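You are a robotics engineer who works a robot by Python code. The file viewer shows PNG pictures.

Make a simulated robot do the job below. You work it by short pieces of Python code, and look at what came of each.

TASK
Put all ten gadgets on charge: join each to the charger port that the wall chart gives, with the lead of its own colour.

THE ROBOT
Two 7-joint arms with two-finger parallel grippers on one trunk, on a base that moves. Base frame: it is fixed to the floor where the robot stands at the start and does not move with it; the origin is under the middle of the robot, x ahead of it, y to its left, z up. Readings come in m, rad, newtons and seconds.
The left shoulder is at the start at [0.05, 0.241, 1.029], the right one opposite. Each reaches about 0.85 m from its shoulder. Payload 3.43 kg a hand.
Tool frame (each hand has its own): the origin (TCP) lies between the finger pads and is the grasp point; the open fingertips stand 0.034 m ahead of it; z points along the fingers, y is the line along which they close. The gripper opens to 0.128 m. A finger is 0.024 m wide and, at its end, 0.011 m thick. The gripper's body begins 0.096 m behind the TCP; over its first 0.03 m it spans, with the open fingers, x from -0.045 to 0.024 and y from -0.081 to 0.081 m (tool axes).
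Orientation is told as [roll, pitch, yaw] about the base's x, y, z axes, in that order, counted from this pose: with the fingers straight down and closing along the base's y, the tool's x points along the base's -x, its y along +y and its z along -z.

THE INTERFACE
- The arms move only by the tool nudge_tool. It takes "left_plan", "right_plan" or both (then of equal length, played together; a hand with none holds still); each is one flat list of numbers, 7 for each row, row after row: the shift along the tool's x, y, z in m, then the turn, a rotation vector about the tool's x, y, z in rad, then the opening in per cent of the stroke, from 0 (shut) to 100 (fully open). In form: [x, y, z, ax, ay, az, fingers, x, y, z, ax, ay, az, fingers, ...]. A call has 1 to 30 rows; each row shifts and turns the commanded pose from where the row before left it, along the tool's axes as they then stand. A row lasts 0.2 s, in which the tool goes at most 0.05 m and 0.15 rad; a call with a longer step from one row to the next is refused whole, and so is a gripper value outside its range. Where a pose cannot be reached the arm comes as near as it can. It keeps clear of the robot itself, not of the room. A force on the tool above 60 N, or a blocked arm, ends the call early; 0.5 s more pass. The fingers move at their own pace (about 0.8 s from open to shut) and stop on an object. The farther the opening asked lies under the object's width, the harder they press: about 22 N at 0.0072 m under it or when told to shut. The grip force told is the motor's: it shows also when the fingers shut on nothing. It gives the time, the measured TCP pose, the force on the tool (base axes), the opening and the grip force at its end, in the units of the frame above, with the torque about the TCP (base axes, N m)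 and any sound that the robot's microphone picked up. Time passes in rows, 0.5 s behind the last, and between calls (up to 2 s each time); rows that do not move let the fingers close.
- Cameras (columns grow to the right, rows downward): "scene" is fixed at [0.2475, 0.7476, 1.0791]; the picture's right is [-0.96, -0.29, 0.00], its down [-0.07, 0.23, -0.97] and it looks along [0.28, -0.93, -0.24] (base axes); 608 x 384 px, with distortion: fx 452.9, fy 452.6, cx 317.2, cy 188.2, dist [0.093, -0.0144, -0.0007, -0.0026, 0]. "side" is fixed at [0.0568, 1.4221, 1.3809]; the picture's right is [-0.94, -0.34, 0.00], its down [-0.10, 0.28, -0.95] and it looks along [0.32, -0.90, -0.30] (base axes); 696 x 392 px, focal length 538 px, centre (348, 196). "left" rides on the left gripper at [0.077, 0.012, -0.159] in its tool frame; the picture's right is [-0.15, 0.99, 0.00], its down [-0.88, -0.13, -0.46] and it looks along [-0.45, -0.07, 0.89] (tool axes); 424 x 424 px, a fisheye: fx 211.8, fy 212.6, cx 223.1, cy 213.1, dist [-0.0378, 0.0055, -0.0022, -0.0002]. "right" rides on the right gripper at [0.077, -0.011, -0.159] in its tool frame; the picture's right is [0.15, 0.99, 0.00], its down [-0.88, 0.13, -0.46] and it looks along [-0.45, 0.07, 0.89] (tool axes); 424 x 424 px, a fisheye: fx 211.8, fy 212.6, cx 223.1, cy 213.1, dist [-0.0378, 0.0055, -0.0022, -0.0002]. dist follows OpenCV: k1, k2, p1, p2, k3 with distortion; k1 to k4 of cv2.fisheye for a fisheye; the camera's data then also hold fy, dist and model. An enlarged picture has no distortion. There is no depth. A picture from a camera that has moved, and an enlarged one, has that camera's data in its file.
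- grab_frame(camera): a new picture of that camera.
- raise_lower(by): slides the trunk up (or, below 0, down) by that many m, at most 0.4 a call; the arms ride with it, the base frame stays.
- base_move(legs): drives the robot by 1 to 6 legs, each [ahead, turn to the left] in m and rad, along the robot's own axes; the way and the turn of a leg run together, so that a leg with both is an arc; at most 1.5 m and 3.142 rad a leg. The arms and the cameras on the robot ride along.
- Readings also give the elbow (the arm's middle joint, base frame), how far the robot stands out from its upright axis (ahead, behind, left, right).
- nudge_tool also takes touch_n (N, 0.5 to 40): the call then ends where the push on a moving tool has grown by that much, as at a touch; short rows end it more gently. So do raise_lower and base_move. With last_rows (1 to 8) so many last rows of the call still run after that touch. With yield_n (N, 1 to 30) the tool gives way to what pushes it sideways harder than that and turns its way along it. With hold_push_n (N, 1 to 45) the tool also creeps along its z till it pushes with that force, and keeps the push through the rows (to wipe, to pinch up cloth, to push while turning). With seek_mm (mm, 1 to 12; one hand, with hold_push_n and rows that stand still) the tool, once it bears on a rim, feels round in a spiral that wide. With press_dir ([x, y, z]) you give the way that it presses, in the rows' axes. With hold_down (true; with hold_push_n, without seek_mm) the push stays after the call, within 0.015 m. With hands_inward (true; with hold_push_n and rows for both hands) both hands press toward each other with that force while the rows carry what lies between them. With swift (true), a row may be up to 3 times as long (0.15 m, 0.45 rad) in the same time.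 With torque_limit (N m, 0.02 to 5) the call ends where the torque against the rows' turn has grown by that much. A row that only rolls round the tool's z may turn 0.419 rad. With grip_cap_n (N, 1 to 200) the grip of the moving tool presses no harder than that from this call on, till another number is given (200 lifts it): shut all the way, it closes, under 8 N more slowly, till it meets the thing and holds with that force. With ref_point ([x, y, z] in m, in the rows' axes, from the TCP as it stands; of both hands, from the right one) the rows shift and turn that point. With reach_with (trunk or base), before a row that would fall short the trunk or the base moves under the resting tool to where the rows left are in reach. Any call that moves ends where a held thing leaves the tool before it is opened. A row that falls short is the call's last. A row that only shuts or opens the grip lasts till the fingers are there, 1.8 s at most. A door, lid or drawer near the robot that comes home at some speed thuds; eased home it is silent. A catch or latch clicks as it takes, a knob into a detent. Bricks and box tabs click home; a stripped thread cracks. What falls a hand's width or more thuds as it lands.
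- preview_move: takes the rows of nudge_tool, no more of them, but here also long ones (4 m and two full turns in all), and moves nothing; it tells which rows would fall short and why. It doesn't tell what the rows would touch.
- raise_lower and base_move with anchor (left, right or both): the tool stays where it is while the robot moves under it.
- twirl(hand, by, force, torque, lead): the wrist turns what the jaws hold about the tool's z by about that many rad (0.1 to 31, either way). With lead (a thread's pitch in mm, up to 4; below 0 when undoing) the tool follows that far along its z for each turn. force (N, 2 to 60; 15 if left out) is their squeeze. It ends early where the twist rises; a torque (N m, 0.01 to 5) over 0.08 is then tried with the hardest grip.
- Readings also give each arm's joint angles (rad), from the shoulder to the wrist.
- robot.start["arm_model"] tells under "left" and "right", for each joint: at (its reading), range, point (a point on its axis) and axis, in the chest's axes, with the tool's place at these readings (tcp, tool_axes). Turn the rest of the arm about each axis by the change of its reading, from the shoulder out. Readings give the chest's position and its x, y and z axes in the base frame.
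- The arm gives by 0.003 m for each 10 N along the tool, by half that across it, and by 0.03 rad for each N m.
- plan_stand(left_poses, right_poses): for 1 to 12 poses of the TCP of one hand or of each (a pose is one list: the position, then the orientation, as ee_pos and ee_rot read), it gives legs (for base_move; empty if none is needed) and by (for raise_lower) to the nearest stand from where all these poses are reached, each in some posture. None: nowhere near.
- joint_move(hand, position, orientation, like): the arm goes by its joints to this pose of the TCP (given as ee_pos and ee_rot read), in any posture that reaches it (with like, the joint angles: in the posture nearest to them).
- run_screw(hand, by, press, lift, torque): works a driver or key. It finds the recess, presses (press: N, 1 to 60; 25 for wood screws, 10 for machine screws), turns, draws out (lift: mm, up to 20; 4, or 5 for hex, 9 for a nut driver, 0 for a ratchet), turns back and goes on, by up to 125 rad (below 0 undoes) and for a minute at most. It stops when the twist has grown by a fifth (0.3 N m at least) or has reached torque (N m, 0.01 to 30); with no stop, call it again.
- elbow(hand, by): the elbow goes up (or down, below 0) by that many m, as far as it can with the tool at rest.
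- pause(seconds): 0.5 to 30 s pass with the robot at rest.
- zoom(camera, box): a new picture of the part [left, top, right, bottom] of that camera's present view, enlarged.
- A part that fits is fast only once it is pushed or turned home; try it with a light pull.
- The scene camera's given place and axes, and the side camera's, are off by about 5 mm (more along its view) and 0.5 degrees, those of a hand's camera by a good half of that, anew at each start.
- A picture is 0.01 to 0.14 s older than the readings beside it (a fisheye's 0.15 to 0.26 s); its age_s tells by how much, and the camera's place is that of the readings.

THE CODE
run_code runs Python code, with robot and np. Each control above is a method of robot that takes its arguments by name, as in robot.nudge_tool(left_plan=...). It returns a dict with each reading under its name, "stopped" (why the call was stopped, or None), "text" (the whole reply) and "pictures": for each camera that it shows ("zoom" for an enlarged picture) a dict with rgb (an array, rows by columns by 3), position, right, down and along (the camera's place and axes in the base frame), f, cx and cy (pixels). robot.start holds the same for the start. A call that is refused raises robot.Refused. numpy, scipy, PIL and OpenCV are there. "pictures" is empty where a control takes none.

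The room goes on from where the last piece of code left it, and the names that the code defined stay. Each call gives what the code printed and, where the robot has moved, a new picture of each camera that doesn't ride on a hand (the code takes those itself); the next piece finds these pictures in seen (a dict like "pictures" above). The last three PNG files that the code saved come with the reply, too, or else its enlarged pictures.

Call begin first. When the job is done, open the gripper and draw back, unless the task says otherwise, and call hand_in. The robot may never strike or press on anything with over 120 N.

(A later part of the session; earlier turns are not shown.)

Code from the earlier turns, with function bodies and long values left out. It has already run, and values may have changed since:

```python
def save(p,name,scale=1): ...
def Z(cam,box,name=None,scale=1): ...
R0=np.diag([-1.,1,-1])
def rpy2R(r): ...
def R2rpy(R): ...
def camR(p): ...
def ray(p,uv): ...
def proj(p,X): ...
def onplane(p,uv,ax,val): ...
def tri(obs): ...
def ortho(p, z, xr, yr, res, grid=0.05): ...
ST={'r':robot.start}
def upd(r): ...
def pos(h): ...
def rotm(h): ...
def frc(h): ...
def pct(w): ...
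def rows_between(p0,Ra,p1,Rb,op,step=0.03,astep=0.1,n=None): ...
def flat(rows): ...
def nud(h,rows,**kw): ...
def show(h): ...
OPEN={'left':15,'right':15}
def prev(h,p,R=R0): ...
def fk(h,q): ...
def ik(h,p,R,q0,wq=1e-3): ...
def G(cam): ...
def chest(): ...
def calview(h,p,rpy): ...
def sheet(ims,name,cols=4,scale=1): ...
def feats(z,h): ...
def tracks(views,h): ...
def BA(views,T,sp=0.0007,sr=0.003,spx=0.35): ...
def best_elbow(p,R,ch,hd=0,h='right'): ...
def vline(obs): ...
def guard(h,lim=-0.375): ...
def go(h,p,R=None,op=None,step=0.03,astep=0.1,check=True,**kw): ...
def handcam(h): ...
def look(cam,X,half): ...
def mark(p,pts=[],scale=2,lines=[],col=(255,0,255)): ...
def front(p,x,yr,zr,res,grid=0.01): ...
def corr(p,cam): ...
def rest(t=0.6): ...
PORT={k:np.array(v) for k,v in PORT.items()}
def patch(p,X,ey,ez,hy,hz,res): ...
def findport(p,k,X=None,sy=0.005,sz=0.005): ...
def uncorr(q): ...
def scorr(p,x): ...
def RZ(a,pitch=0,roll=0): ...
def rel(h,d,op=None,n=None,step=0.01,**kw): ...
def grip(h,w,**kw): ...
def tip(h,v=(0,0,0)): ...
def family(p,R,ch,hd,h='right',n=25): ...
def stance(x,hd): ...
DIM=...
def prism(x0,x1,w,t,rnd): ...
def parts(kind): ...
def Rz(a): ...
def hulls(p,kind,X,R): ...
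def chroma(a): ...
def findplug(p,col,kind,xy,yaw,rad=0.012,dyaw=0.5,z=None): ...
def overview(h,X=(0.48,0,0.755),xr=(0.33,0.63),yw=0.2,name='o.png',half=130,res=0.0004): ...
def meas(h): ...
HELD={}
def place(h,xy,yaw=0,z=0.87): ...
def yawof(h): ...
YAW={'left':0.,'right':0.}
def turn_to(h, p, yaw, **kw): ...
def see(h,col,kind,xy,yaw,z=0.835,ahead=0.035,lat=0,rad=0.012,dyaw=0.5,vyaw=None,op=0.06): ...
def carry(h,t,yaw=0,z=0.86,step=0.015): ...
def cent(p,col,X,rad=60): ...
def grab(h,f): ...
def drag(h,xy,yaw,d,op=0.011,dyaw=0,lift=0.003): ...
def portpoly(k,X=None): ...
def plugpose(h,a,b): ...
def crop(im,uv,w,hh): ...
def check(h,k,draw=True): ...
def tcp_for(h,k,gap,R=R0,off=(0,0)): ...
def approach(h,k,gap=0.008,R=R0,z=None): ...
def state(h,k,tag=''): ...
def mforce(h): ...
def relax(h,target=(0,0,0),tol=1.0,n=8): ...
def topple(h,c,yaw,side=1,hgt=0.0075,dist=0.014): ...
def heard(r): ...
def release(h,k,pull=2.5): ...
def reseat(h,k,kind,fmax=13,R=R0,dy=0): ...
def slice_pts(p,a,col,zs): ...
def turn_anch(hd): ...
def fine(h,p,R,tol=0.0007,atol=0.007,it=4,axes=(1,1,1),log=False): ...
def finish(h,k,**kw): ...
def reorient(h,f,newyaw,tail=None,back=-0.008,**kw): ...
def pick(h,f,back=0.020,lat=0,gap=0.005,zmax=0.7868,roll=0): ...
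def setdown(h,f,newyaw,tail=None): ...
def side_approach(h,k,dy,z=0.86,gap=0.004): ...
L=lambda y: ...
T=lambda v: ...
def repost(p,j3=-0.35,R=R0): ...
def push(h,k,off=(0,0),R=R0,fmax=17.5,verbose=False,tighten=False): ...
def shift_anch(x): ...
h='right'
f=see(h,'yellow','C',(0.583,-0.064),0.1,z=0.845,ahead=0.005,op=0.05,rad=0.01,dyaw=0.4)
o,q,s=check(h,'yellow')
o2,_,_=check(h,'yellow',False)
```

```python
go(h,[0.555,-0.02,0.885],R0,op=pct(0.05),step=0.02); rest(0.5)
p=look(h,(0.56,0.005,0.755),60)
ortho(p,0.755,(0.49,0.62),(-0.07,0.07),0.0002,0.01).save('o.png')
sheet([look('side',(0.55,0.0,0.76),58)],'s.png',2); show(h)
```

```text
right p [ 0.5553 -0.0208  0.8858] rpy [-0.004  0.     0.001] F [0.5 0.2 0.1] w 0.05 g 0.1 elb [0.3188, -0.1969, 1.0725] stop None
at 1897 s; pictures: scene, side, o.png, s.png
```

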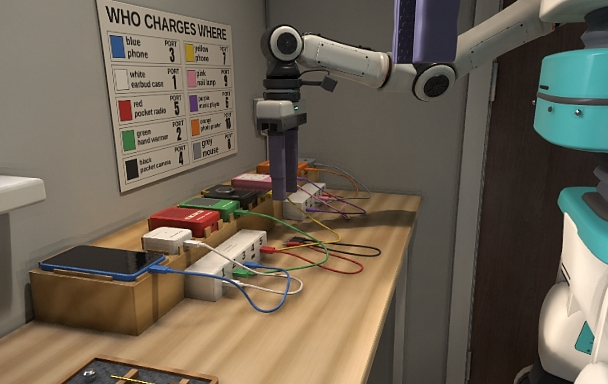

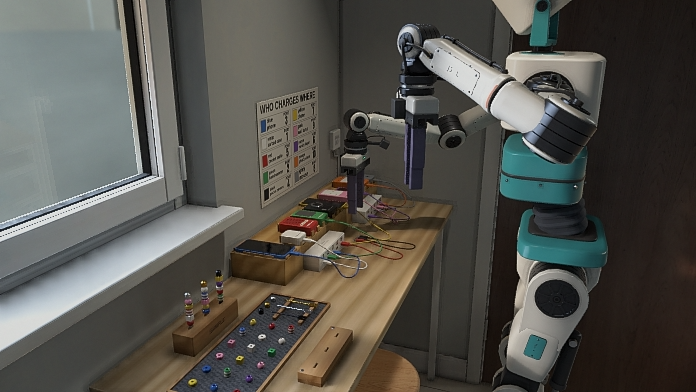

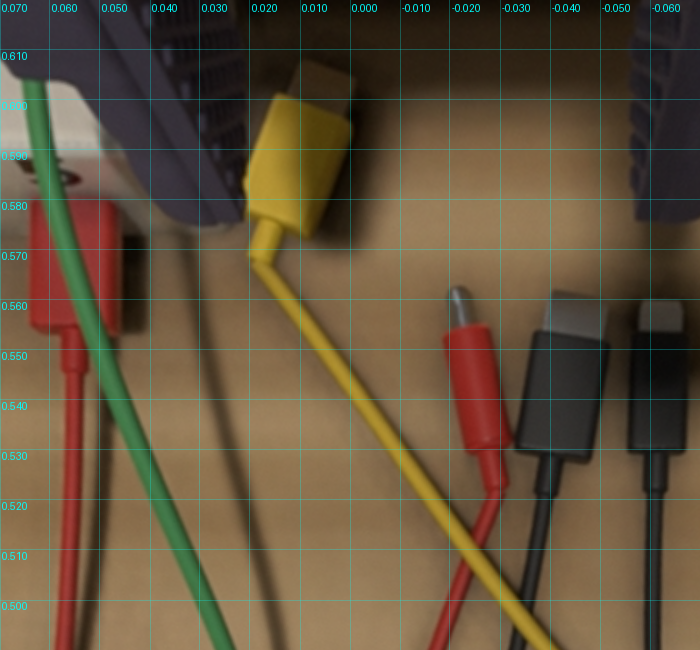

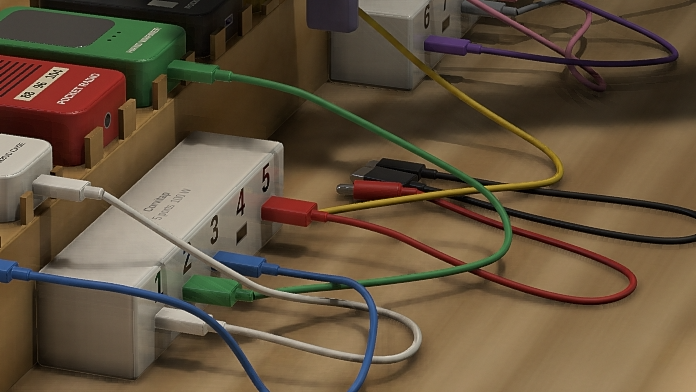

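```python
drag(h,(0.550,0.0055),0.64,(-0.04,-0.002),op=0.010,lift=0.005)
f=see(h,'yellow','A',(0.548,0.011),-0.15,z=0.845,ahead=0.015,op=0.04,rad=0.012,dyaw=0.5)
sheet([f['im'],f['p'],look('side',(0.55,0.0,0.76),58)],'s.png',3); show(h)
```

```text
drag down [0.5504 0.0042 0.7843]
w 0.0029
see yellow A [0.5473 0.0188 0.7543] yaw -0.34 s 0.67
right p [0.5638 0.0093 0.8614] rpy [ 0.001 -0.007 -0.151] F [-0.1  0.5  0. ] w 0.0398 g 0.2 elb [0.3133, -0.1638, 1.0785] stop None
at 1918 s; pictures: scene, side
```

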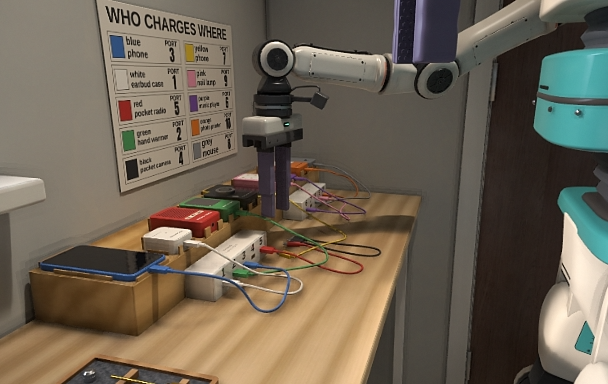

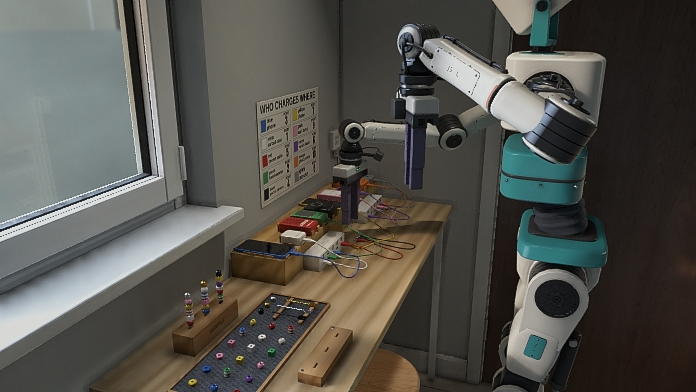

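View /workdir/runs/start0/s.png

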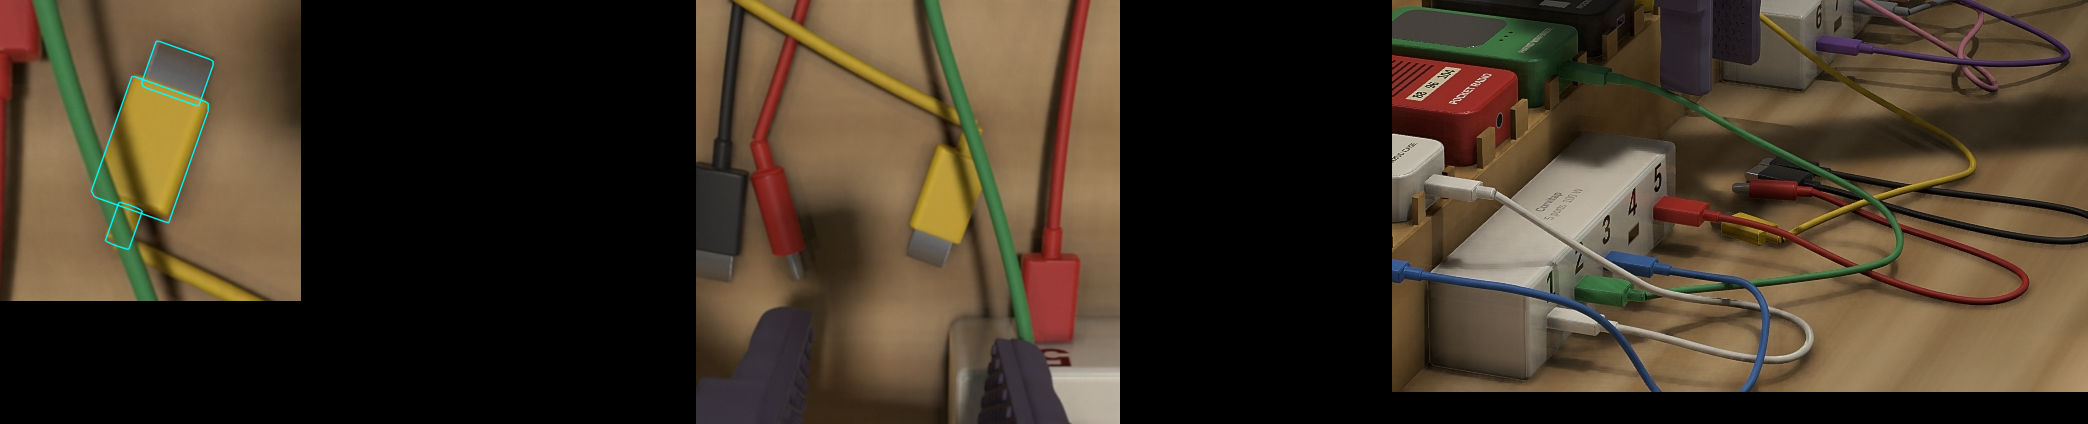

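```python
def pick_side(h,f,off,back=0.020,lat=0,gap=0.005,zmax=0.7868,zs=0.80,look_=True):
    w=DIM[f['kind']]['w']; R=RZ(f['yaw']); g=f['X']+Rz(f['yaw'])@[-back,lat,0]
    go(h,[g[0]+off[0],g[1]+off[1],max(pos(h)[2],0.86)],R,op=pct(w+gap)); YAW[h]=f['yaw']
    go(h,[g[0]+off[0],g[1]+off[1],zs+0.002],R,step=0.01)
    go(h,[g[0],g[1],zs],R,step=0.004)
    a,e=fine(h,[g[0],g[1],0.798],R,axes=(1,1,0.3),tol=0.0008)
    return g
def pick_down(h,f,g,zmax=0.7868):
    a,b=meas(h)
    r=rel(h,[0,0,0.779-a[2]],step=0.0013,touch_n=2.5); a,b=meas(h)
    print('down',a,'err',(a-g)[:2],'touch' if r['stopped'] else 'NO TOUCH')
    if a[2]>zmax: raise RuntimeError('fingers stand on something')
    grab(h,f)
g=pick_side(h,f,(-0.002,-0.027),back=0.017,gap=0.0045); show(h)
sheet([look(h,(0.53,0.025,0.755),50),look('scene',(0.53,0.025,0.77),51)],'s2.png',2)
```

```text
right p [0.5304 0.0252 0.7999] rpy [ 0.    -0.006 -0.341] F [-0.3  0.1  0.7] w 0.0205 g 0.0 elb [0.2898, -0.1548, 1.0459] stop None
at 1926 s; pictures: scene, side, s2.png
```

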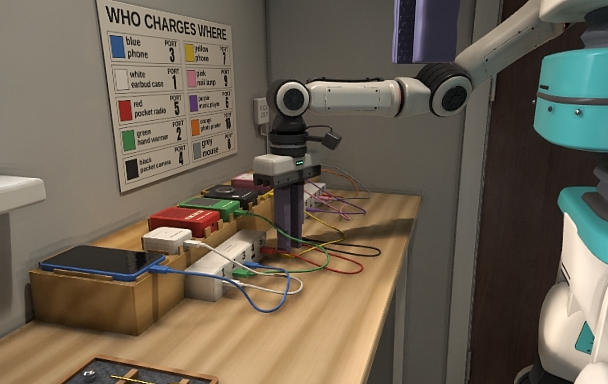

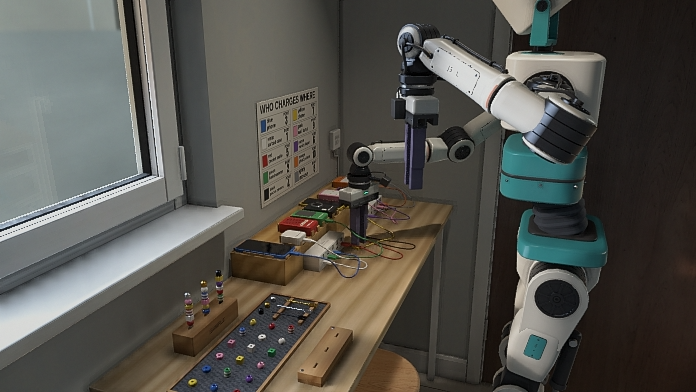

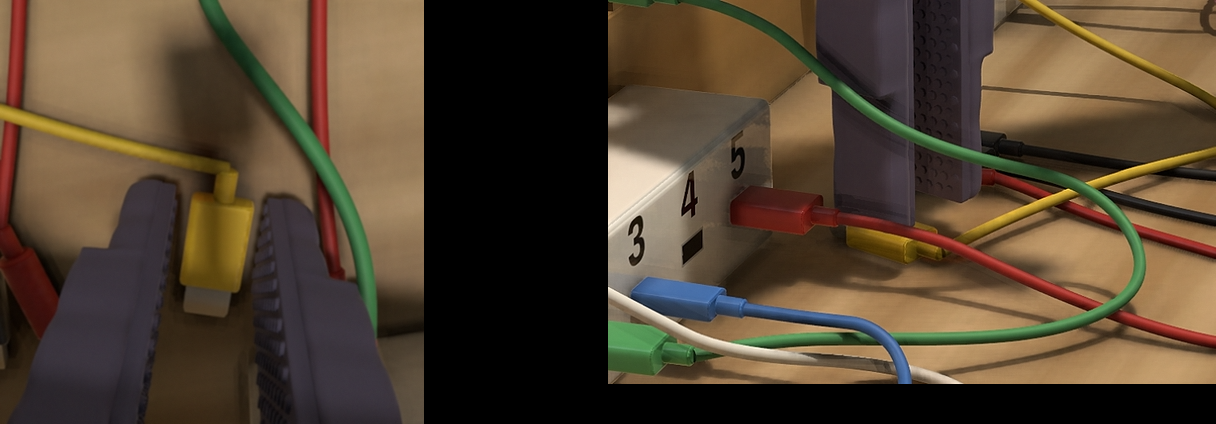

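```python
pick_down(h,f,g); show(h)
go(h,[0.528,0.0,0.815],RZ(-0.3),step=0.006)
turn_to(h,[0.52,-0.03,0.90],0,step=0.012)
go(h,[0.51,-0.12,0.93],R0,step=0.012); i1=look('scene',(0.52,-0.12,0.82),80)
go(h,[0.52,-0.245,0.90],R0,step=0.012); rest(0.5); show(h)
sheet([i1,look('scene',(0.52,-0.2,0.80),70),look(h,(0.51,-0.21,0.77),100)],'s3.png',3)
```

```text
down [0.531  0.0227 0.7835] err [-0.0003 -0.0017] touch
grip w 0.0149 o [-0.0175  0.      0.03  ]
right p [0.5322 0.0236 0.7982] rpy [ 0.    -0.005 -0.339] F [-1.1  0.3 -0.3] w 0.0149 g 22.2 elb [0.2928, -0.1602, 1.0466] stop None
elbow [0.2759, -0.4047, 1.0831] -> [0.262, -0.3489, 1.0243]
right p [ 0.5236 -0.2452  0.8958] rpy [0.002 0.002 0.004] F [-0.9  0.1  0.7] w 0.0149 g 22.3 elb [0.262, -0.3489, 1.0243] stop None
at 1944 s; pictures: scene, side, s3.png
```

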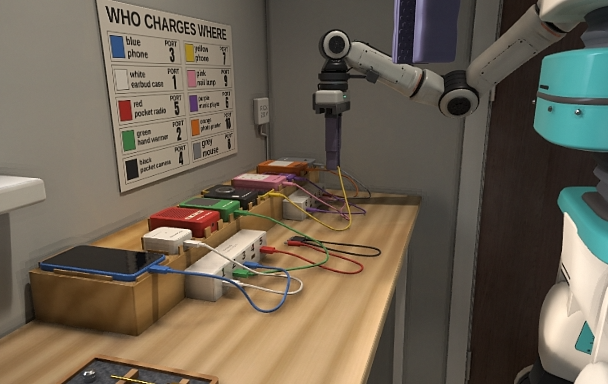

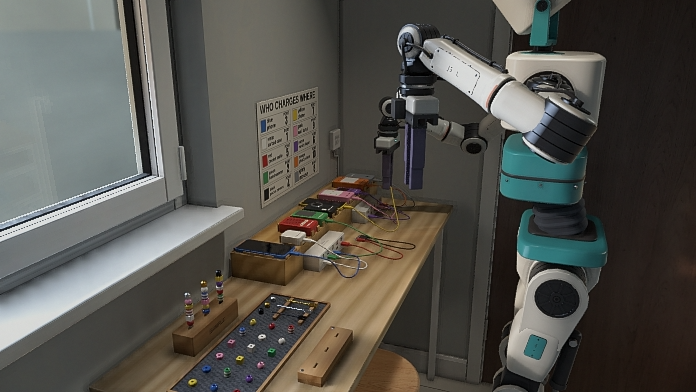

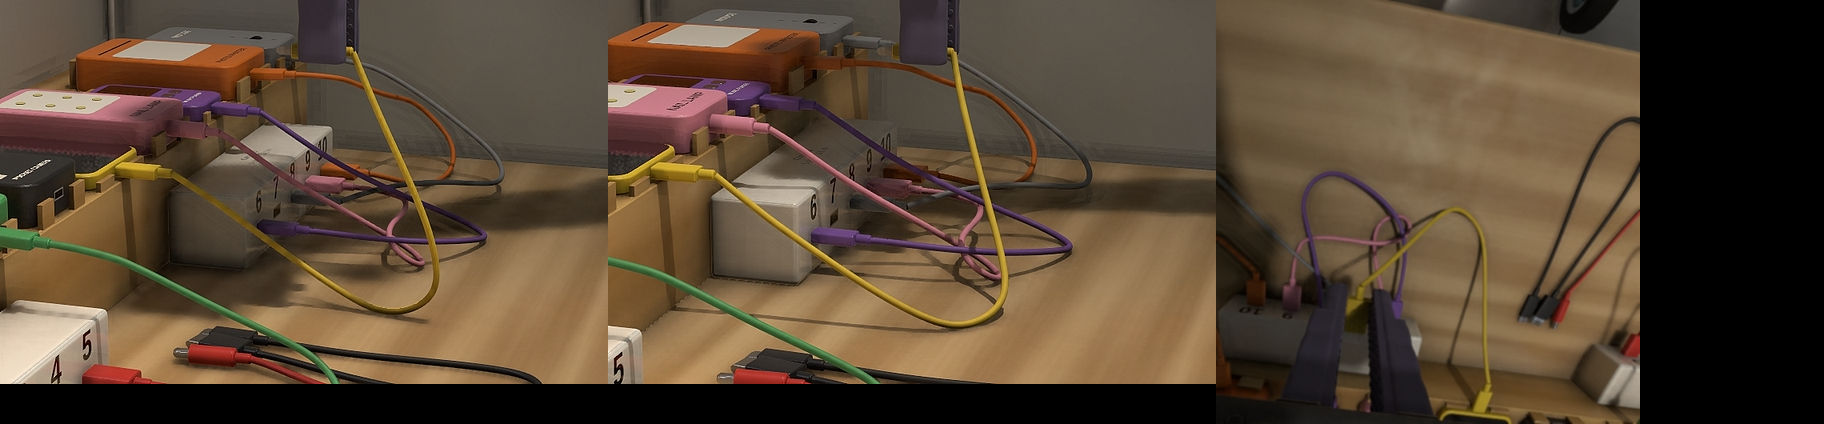

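```python
t=tcp_for(h,7,0.004); print(t)
go(h,[t[0],-0.246,0.87],R0,step=0.01)
go(h,[t[0],-0.246,0.814],R0,step=0.006); i1=look(h,(0.54,-0.24,0.78),60)
go(h,[t[0],t[1],0.812],R0,step=0.004)
go(h,t,R0,step=0.004); fine(h,t,R0,tol=0.0007); show(h)
o,q,s=check(h,7); o2,_,_=check(h,7,False); sheet(o+o2,'c.png',2)
sheet([i1,s,look(h,(0.53,-0.24,0.78),70)],'s4.png',3)
```

```text
[ 0.5435 -0.2369  0.801 ]
right p [ 0.5441 -0.2386  0.8008] rpy [ 0.006 -0.005 -0.007] F [0.5 0.3 0.2] w 0.0149 g 22.0 elb [0.2597, -0.3347, 1.0135] stop None
shoulder-port mm [-12.6  -1.    1. ]
shoulder-port mm [-12.6  -1.    1. ]
at 1956 s; pictures: scene, side, c.png, s4.png
```

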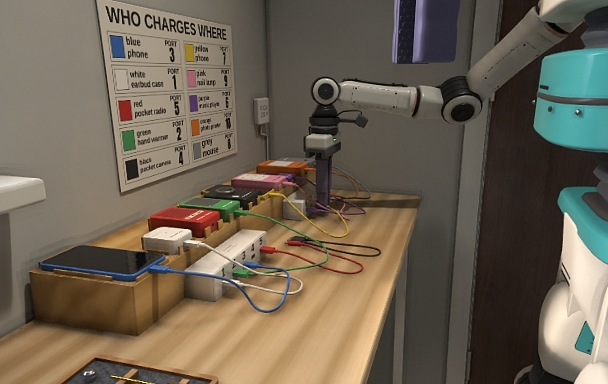

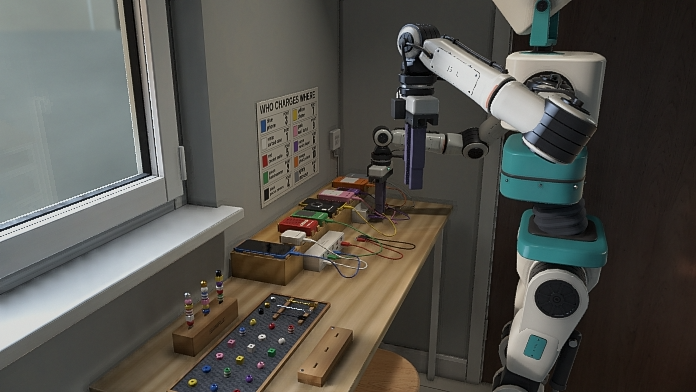

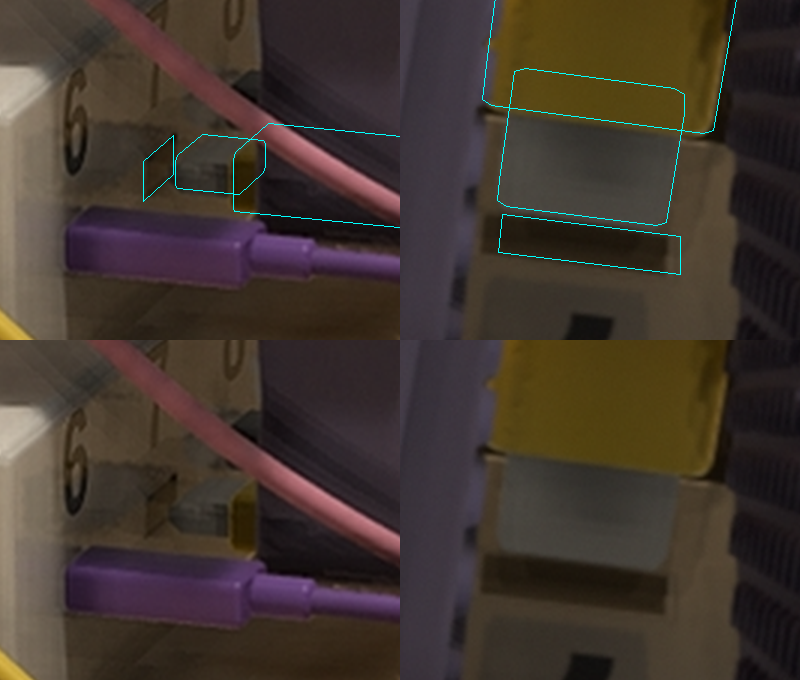

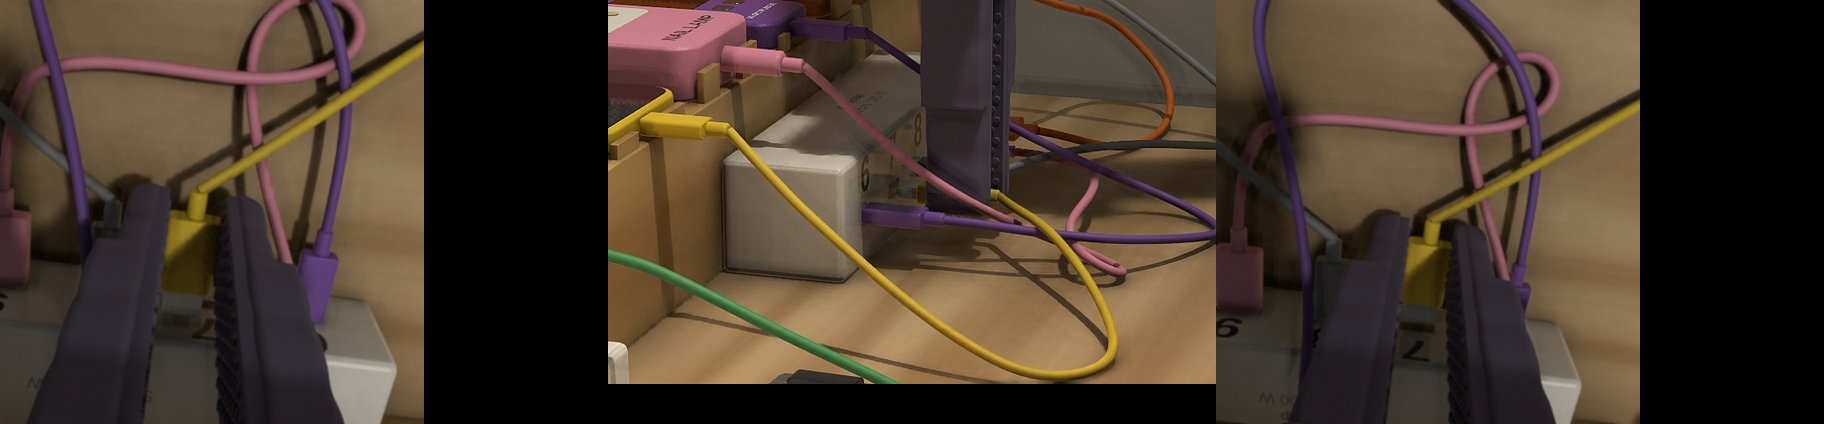

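```python
finish(h,7,off=(-0.0008,0.0002)); show(h)
go(h,[0.53,-0.20,0.91],R0,op=pct(0.06),step=0.015)
sheet([look('scene',(0.56,-0.22,0.79),51),look(h,(0.55,-0.25,0.78),75)],'s5.png',2)
```

```text
push 7 SNAP start err [-0.3  0.1 -0.6] (-8.6,-0.4,0.4|-3,-1,3) (-7.1,-0.6,0.2|-5,1,2) (-7.0,-0.3,-0.6|-6,1,2) (-5.9,-0.6,0.3|-9,1,2) (-5.2,-0.4,0.4|-12,1,5) (-4.3,-0.1,-0.2|-13,0,5) (-2.1,-0.7,0.2|-10,1,2 snap) None
pull test F 2.6 moved -0.1 mm []
right p [ 0.5502 -0.2372  0.8634] rpy [ 0.005 -0.006 -0.006] F [-0.4  0.3  0.1] w 0.02 g 0.1 elb [0.2741, -0.3403, 1.0349] stop None
at 1980 s; pictures: scene, side, s5.png
```

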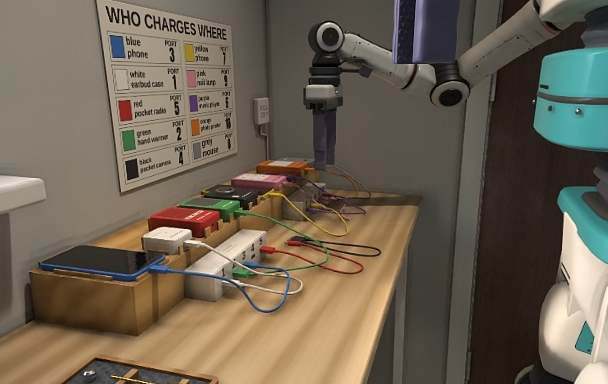

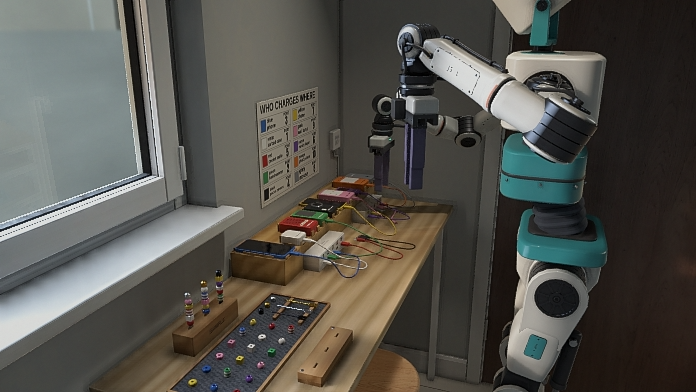

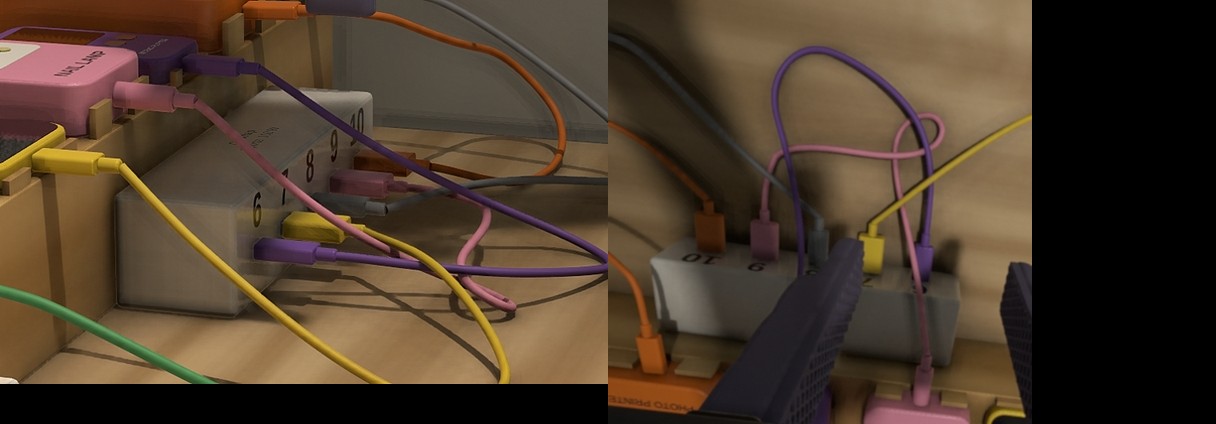

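```python
go(h,[0.55,-0.06,0.90],R0,op=pct(0.06),step=0.025); rest(0.5)
p=overview(h,X=(0.50,-0.04,0.755),xr=(0.35,0.63),yw=0.16,half=110,res=0.00035)
p=look(h,(0.54,-0.04,0.755),45)
ortho(p,0.755,(0.49,0.58),(-0.10,0.01),0.00015,0.01).save('o2.png')
```

```text
at 1986 s; pictures: scene, side, o.png, o2.png
```

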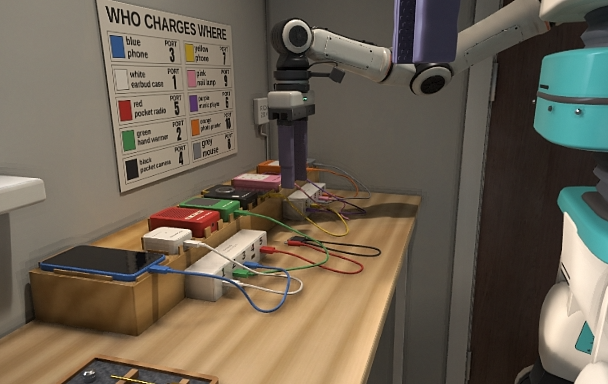

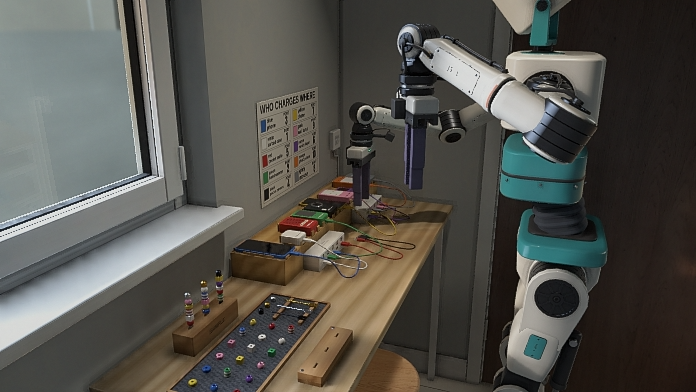

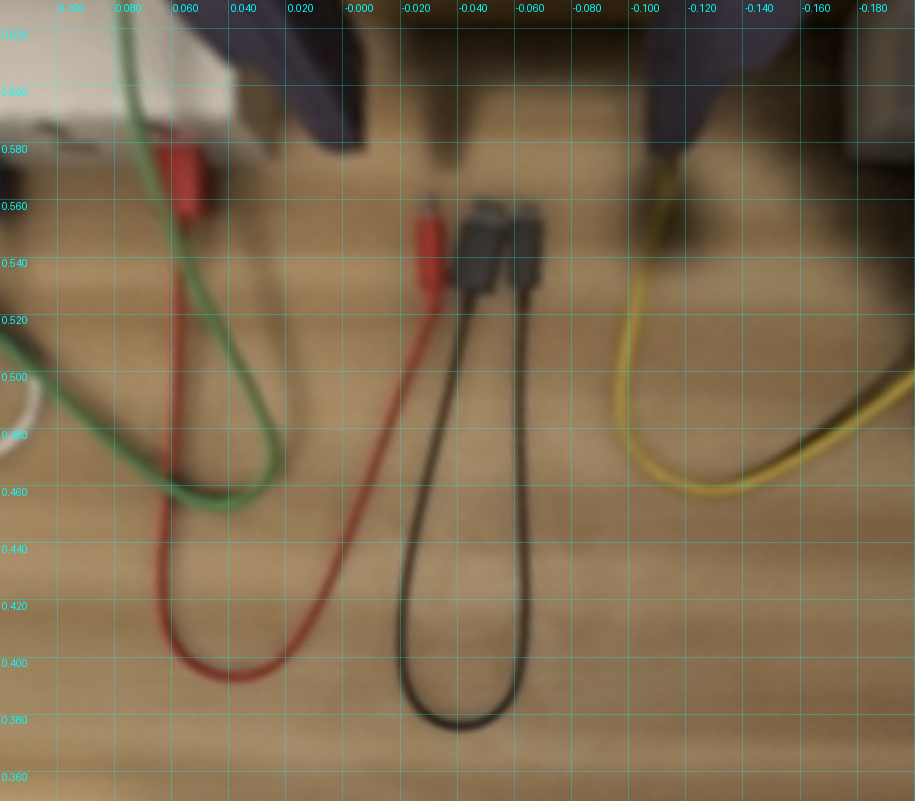

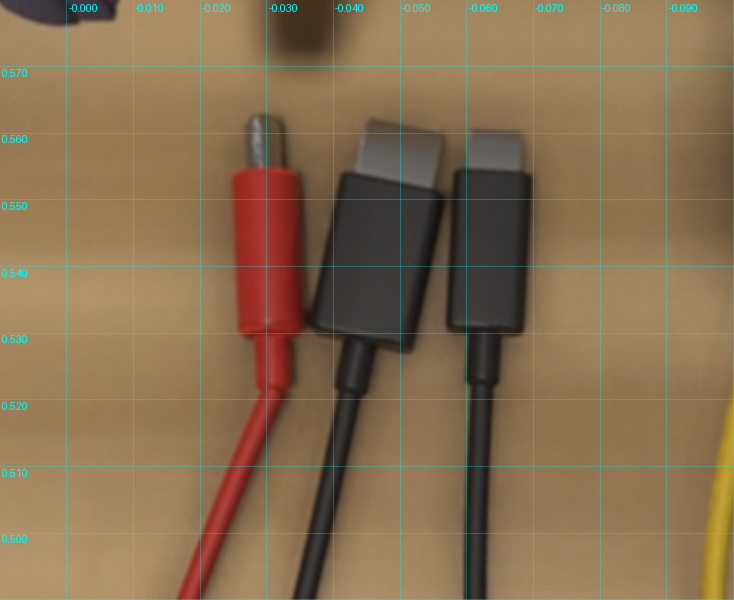

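```python
drag(h,(0.475,-0.0325),-0.22,(-0.043,-0.002),op=0.009,lift=0.002)
go(h,[0.55,-0.05,0.89],R0,op=pct(0.06),step=0.025); YAW[h]=0; rest(0.5)
p=overview(h,X=(0.48,-0.04,0.755),xr=(0.32,0.60),yw=0.14,half=110,res=0.00035)
```

```text
drag down [ 0.4764 -0.0316  0.7839]
w 0.0029
at 2004 s; pictures: scene, side, o.png
```

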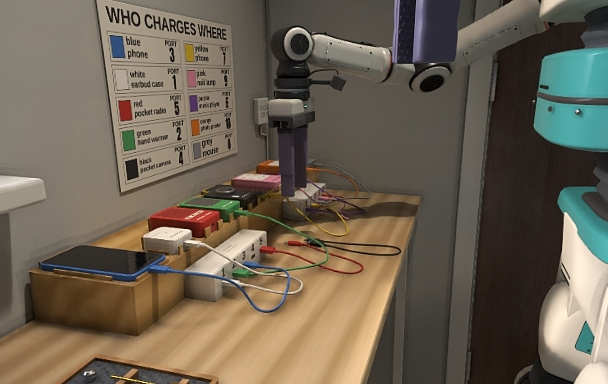

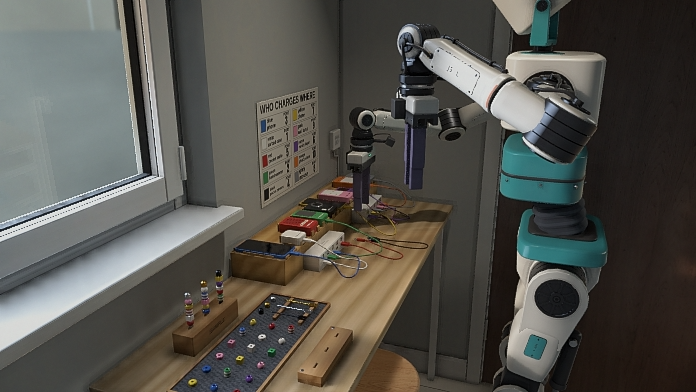

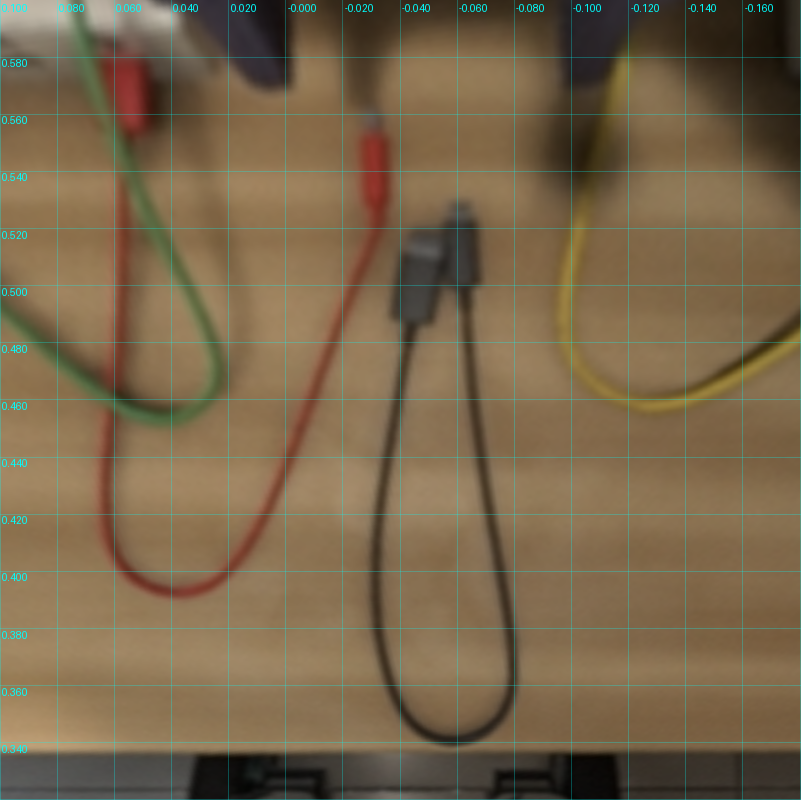

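```python
go(h,[0.49,-0.06,0.92],R0,step=0.025)
shift_anch(-0.04)
turn_anch(0.7)
r=upd(robot.raise_lower(by=-0.06,anchor='right')); print(r['stopped'],r['chest position']); show(h)
HELD[h]=dict(o=np.array([-0.021,0,0.0292]),kind='B',col='red')
for tgt in [tcp_for(h,'red',-0.009), tcp_for(h,'red',0.0)+[0,0,0.06]]:
    print(tgt, robot.preview_move(right_plan=flat(rows_between(pos(h),rotm(h),tgt,R0,20,n=8)))['text'][:200])
f=see(h,'red','B',(0.542,-0.031),0.03,ahead=0.03,op=0.05,rad=0.008,dyaw=0.3)
sheet([f['im'],f['p']],'s6.png',2); show(h)
```

```text
None [-0.0364, 0.0005, 1.2295] [0.2897, -0.2783, 1.098]
None [-0.0383, 0.0015, 0.675]
right p [ 0.491  -0.0641  0.9217] rpy [ 0.    -0.005 -0.005] F [-0.2  0.3  0.8] w 0.06 g 0.0 elb [0.3847, -0.346, 1.1438] stop None
None [-0.0368, -0.0002, 1.1723]
right p [ 0.491  -0.064   0.9219] rpy [ 0.    -0.005 -0.005] F [ 0.3 -0.4  0.2] w 0.06 g 0.0 elb [0.3918, -0.3442, 1.097] stop None
[0.607  0.1191 0.863 ] every row is in reach
[0.598  0.1191 0.923 ] every row is in reach
see red B [ 0.5524 -0.0307  0.7551] yaw 0.04 s 0.82
right p [ 0.5726 -0.0312  0.8605] rpy [ 0.003 -0.003  0.029] F [-0.6  1.2 -0.3] w 0.0501 g 0.1 elb [0.4109, -0.2824, 1.0534] stop None
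at 2020 s; pictures: scene, side, s6.png
```

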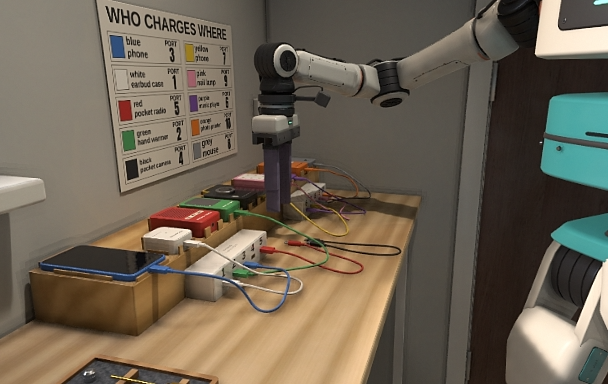

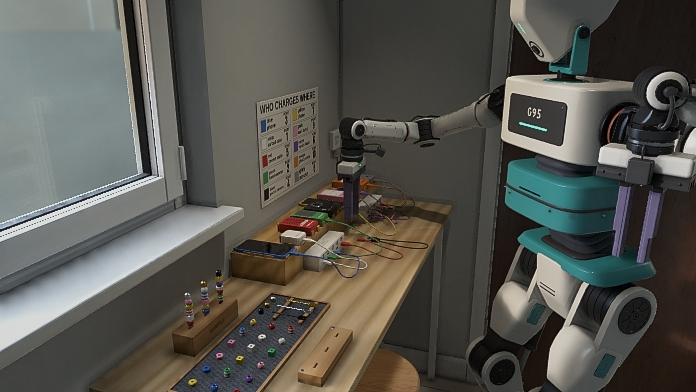

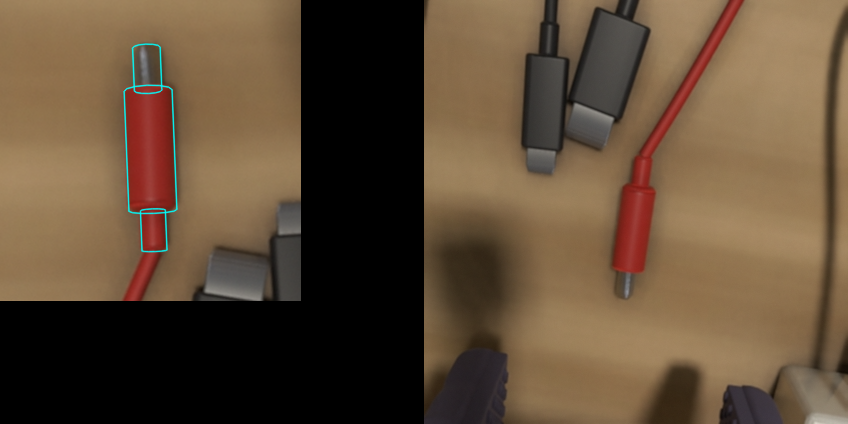

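```python
nud('right',[[0,0,0,0,0,0,OPEN['right']]],grip_cap_n=12)
pick(h,f,back=0.0184,gap=0.0045); show(h)
rest(0.5)
sheet([look(h,pos(h)+[0.01,0,-0.03],45),look('scene',pos(h)+[0,0,-0.03],51)],'s7.png',2); show(h)
```

```text
down [ 0.5344 -0.0302  0.7839] err [0.0004 0.0013] touch
grip w 0.0091 o [-0.0181  0.      0.0292]
right p [ 0.5353 -0.03    0.7955] rpy [0.004 0.001 0.038] F [ 0.  -0.4 -0.3] w 0.0091 g 11.7 elb [0.3923, -0.2933, 1.0323] stop None
right p [ 0.5355 -0.0302  0.7958] rpy [0.004 0.001 0.039] F [-0.4  0.1 -0.5] w 0.0091 g 11.0 elb [0.3922, -0.2945, 1.0323] stop None
at 2032 s; pictures: scene, side, s7.png
```

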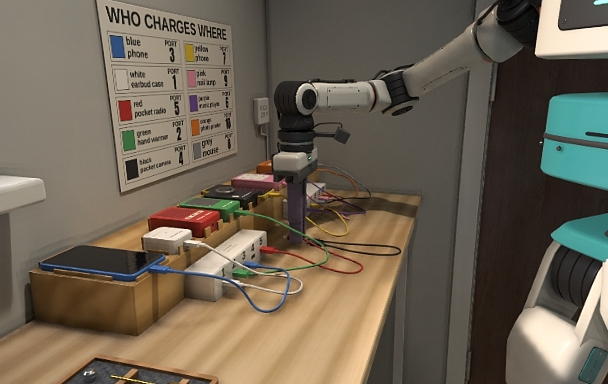

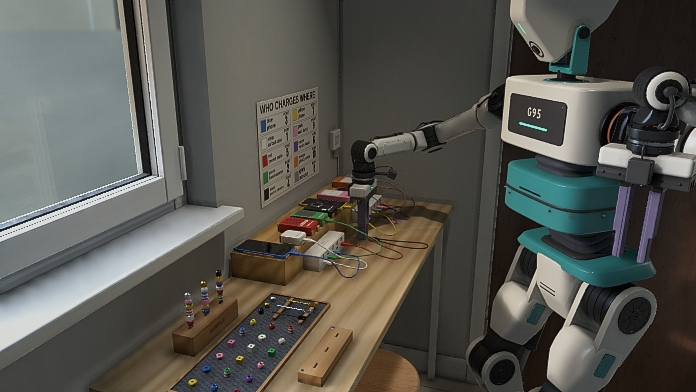

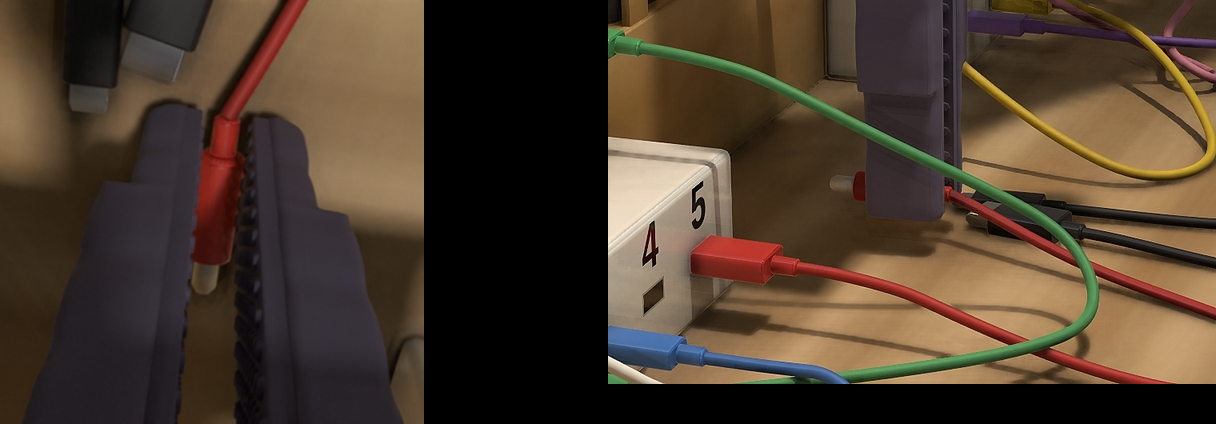

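```python
go(h,[0.53,-0.025,0.88],R0,step=0.008); YAW[h]=0
go(h,[0.535,0.05,0.895],R0,step=0.008); print(ST['r']['right_gripper_width'])
t=tcp_for(h,'red',0.008)
go(h,[0.56,0.11,0.885],R0,step=0.008); print(ST['r']['right_gripper_width'])
go(h,t+[-0.003,0,0.008],R0,step=0.006)
go(h,t,R0,step=0.004); fine(h,t,R0,tol=0.0005,atol=0.005); show(h)
o,q,s=check(h,'red'); o2,_,_=check(h,'red',False); sheet(o+o2,'c.png',2)
sheet([look('scene',(0.52,0.08,0.79),80),look(h,(0.51,0.07,0.78),100)],'s8.png',2)
```

```text
0.0091
0.0091
right p [0.5921 0.1193 0.8634] rpy [ 0.002 -0.002 -0.002] F [-0.2  0.  -0.1] w 0.0091 g 11.1 elb [0.4423, -0.1382, 1.0597] stop None
shoulder-port mm [-17.4   0.6  -0.1]
shoulder-port mm [-17.4   0.6  -0.1]
at 2044 s; pictures: scene, side, c.png, s8.png
```

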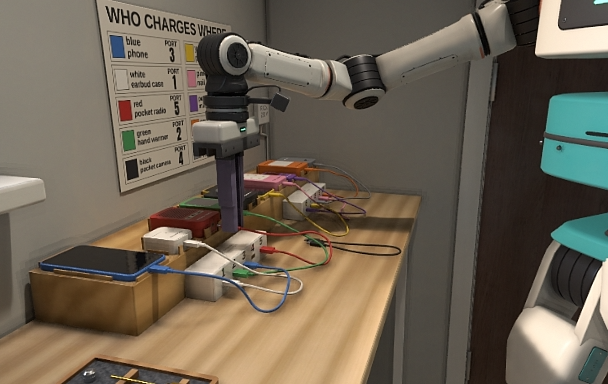

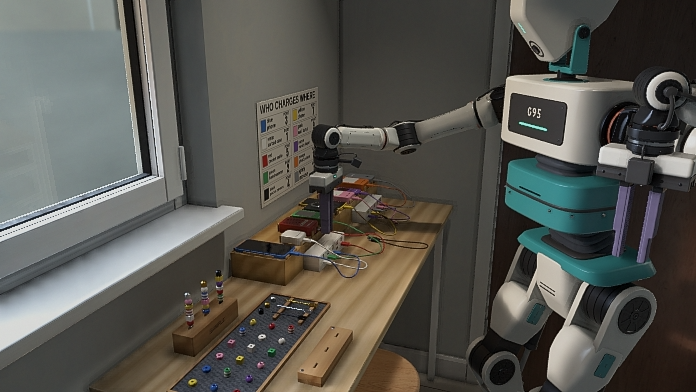

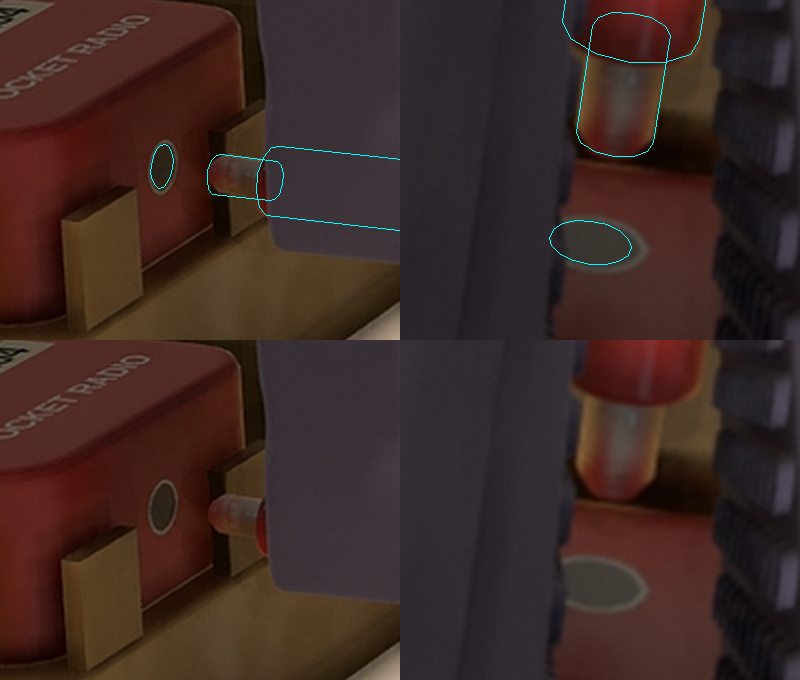

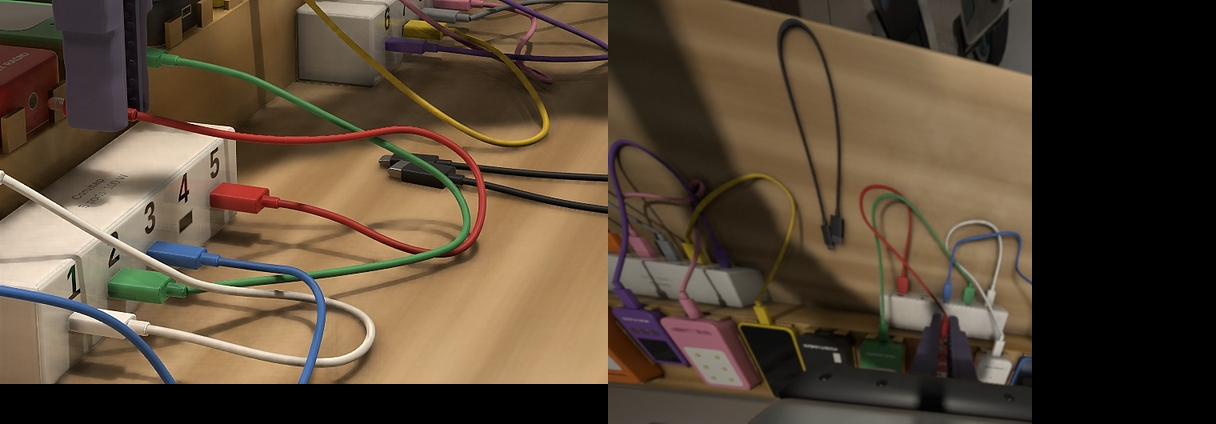

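```python
finish(h,'red',off=(0.0004,0.0),tighten=True); show(h)
nud('right',[[0,0,0,0,0,0,OPEN['right']]],grip_cap_n=200)
go(h,[0.55,0.03,0.93],R0,op=pct(0.06),step=0.02); rest(0.5)
p=overview(h,X=(0.48,0.02,0.755),xr=(0.32,0.62),yw=0.17,half=120,res=0.00035)
sheet([look('scene',(0.58,0.1,0.81),60),look('side',(0.53,0.07,0.79),58)],'s9.png',2)
```

```text
push red SNAP start err [0.4 0.1 0.5] (-8.1,0.6,-0.0|-2,-0,-1) (-7.9,0.6,0.5|-3,-1,-1) (-5.7,0.7,0.2|-7,-2,-0) tight 22 (-3.9,1.8,-0.0|-8,-4,0) (-4.7,0.8,-0.2|-10,-3,0) (-4.2,0.7,-0.0|-12,-4,-0) (-1.1,0.5,-0.4|-10,-2,-0) (0.3,0.8,-0.7|-12,-3,1 snap) None
pull test F 2.7 moved -0.5 mm []
right p [0.6073 0.119  0.9265] rpy [0.004 0.    0.006] F [0.4 0.4 0.2] w 0.0138 g 0.0 elb [0.4534, -0.1319, 1.0906] stop None
at 2072 s; pictures: scene, side, o.png, s9.png
```

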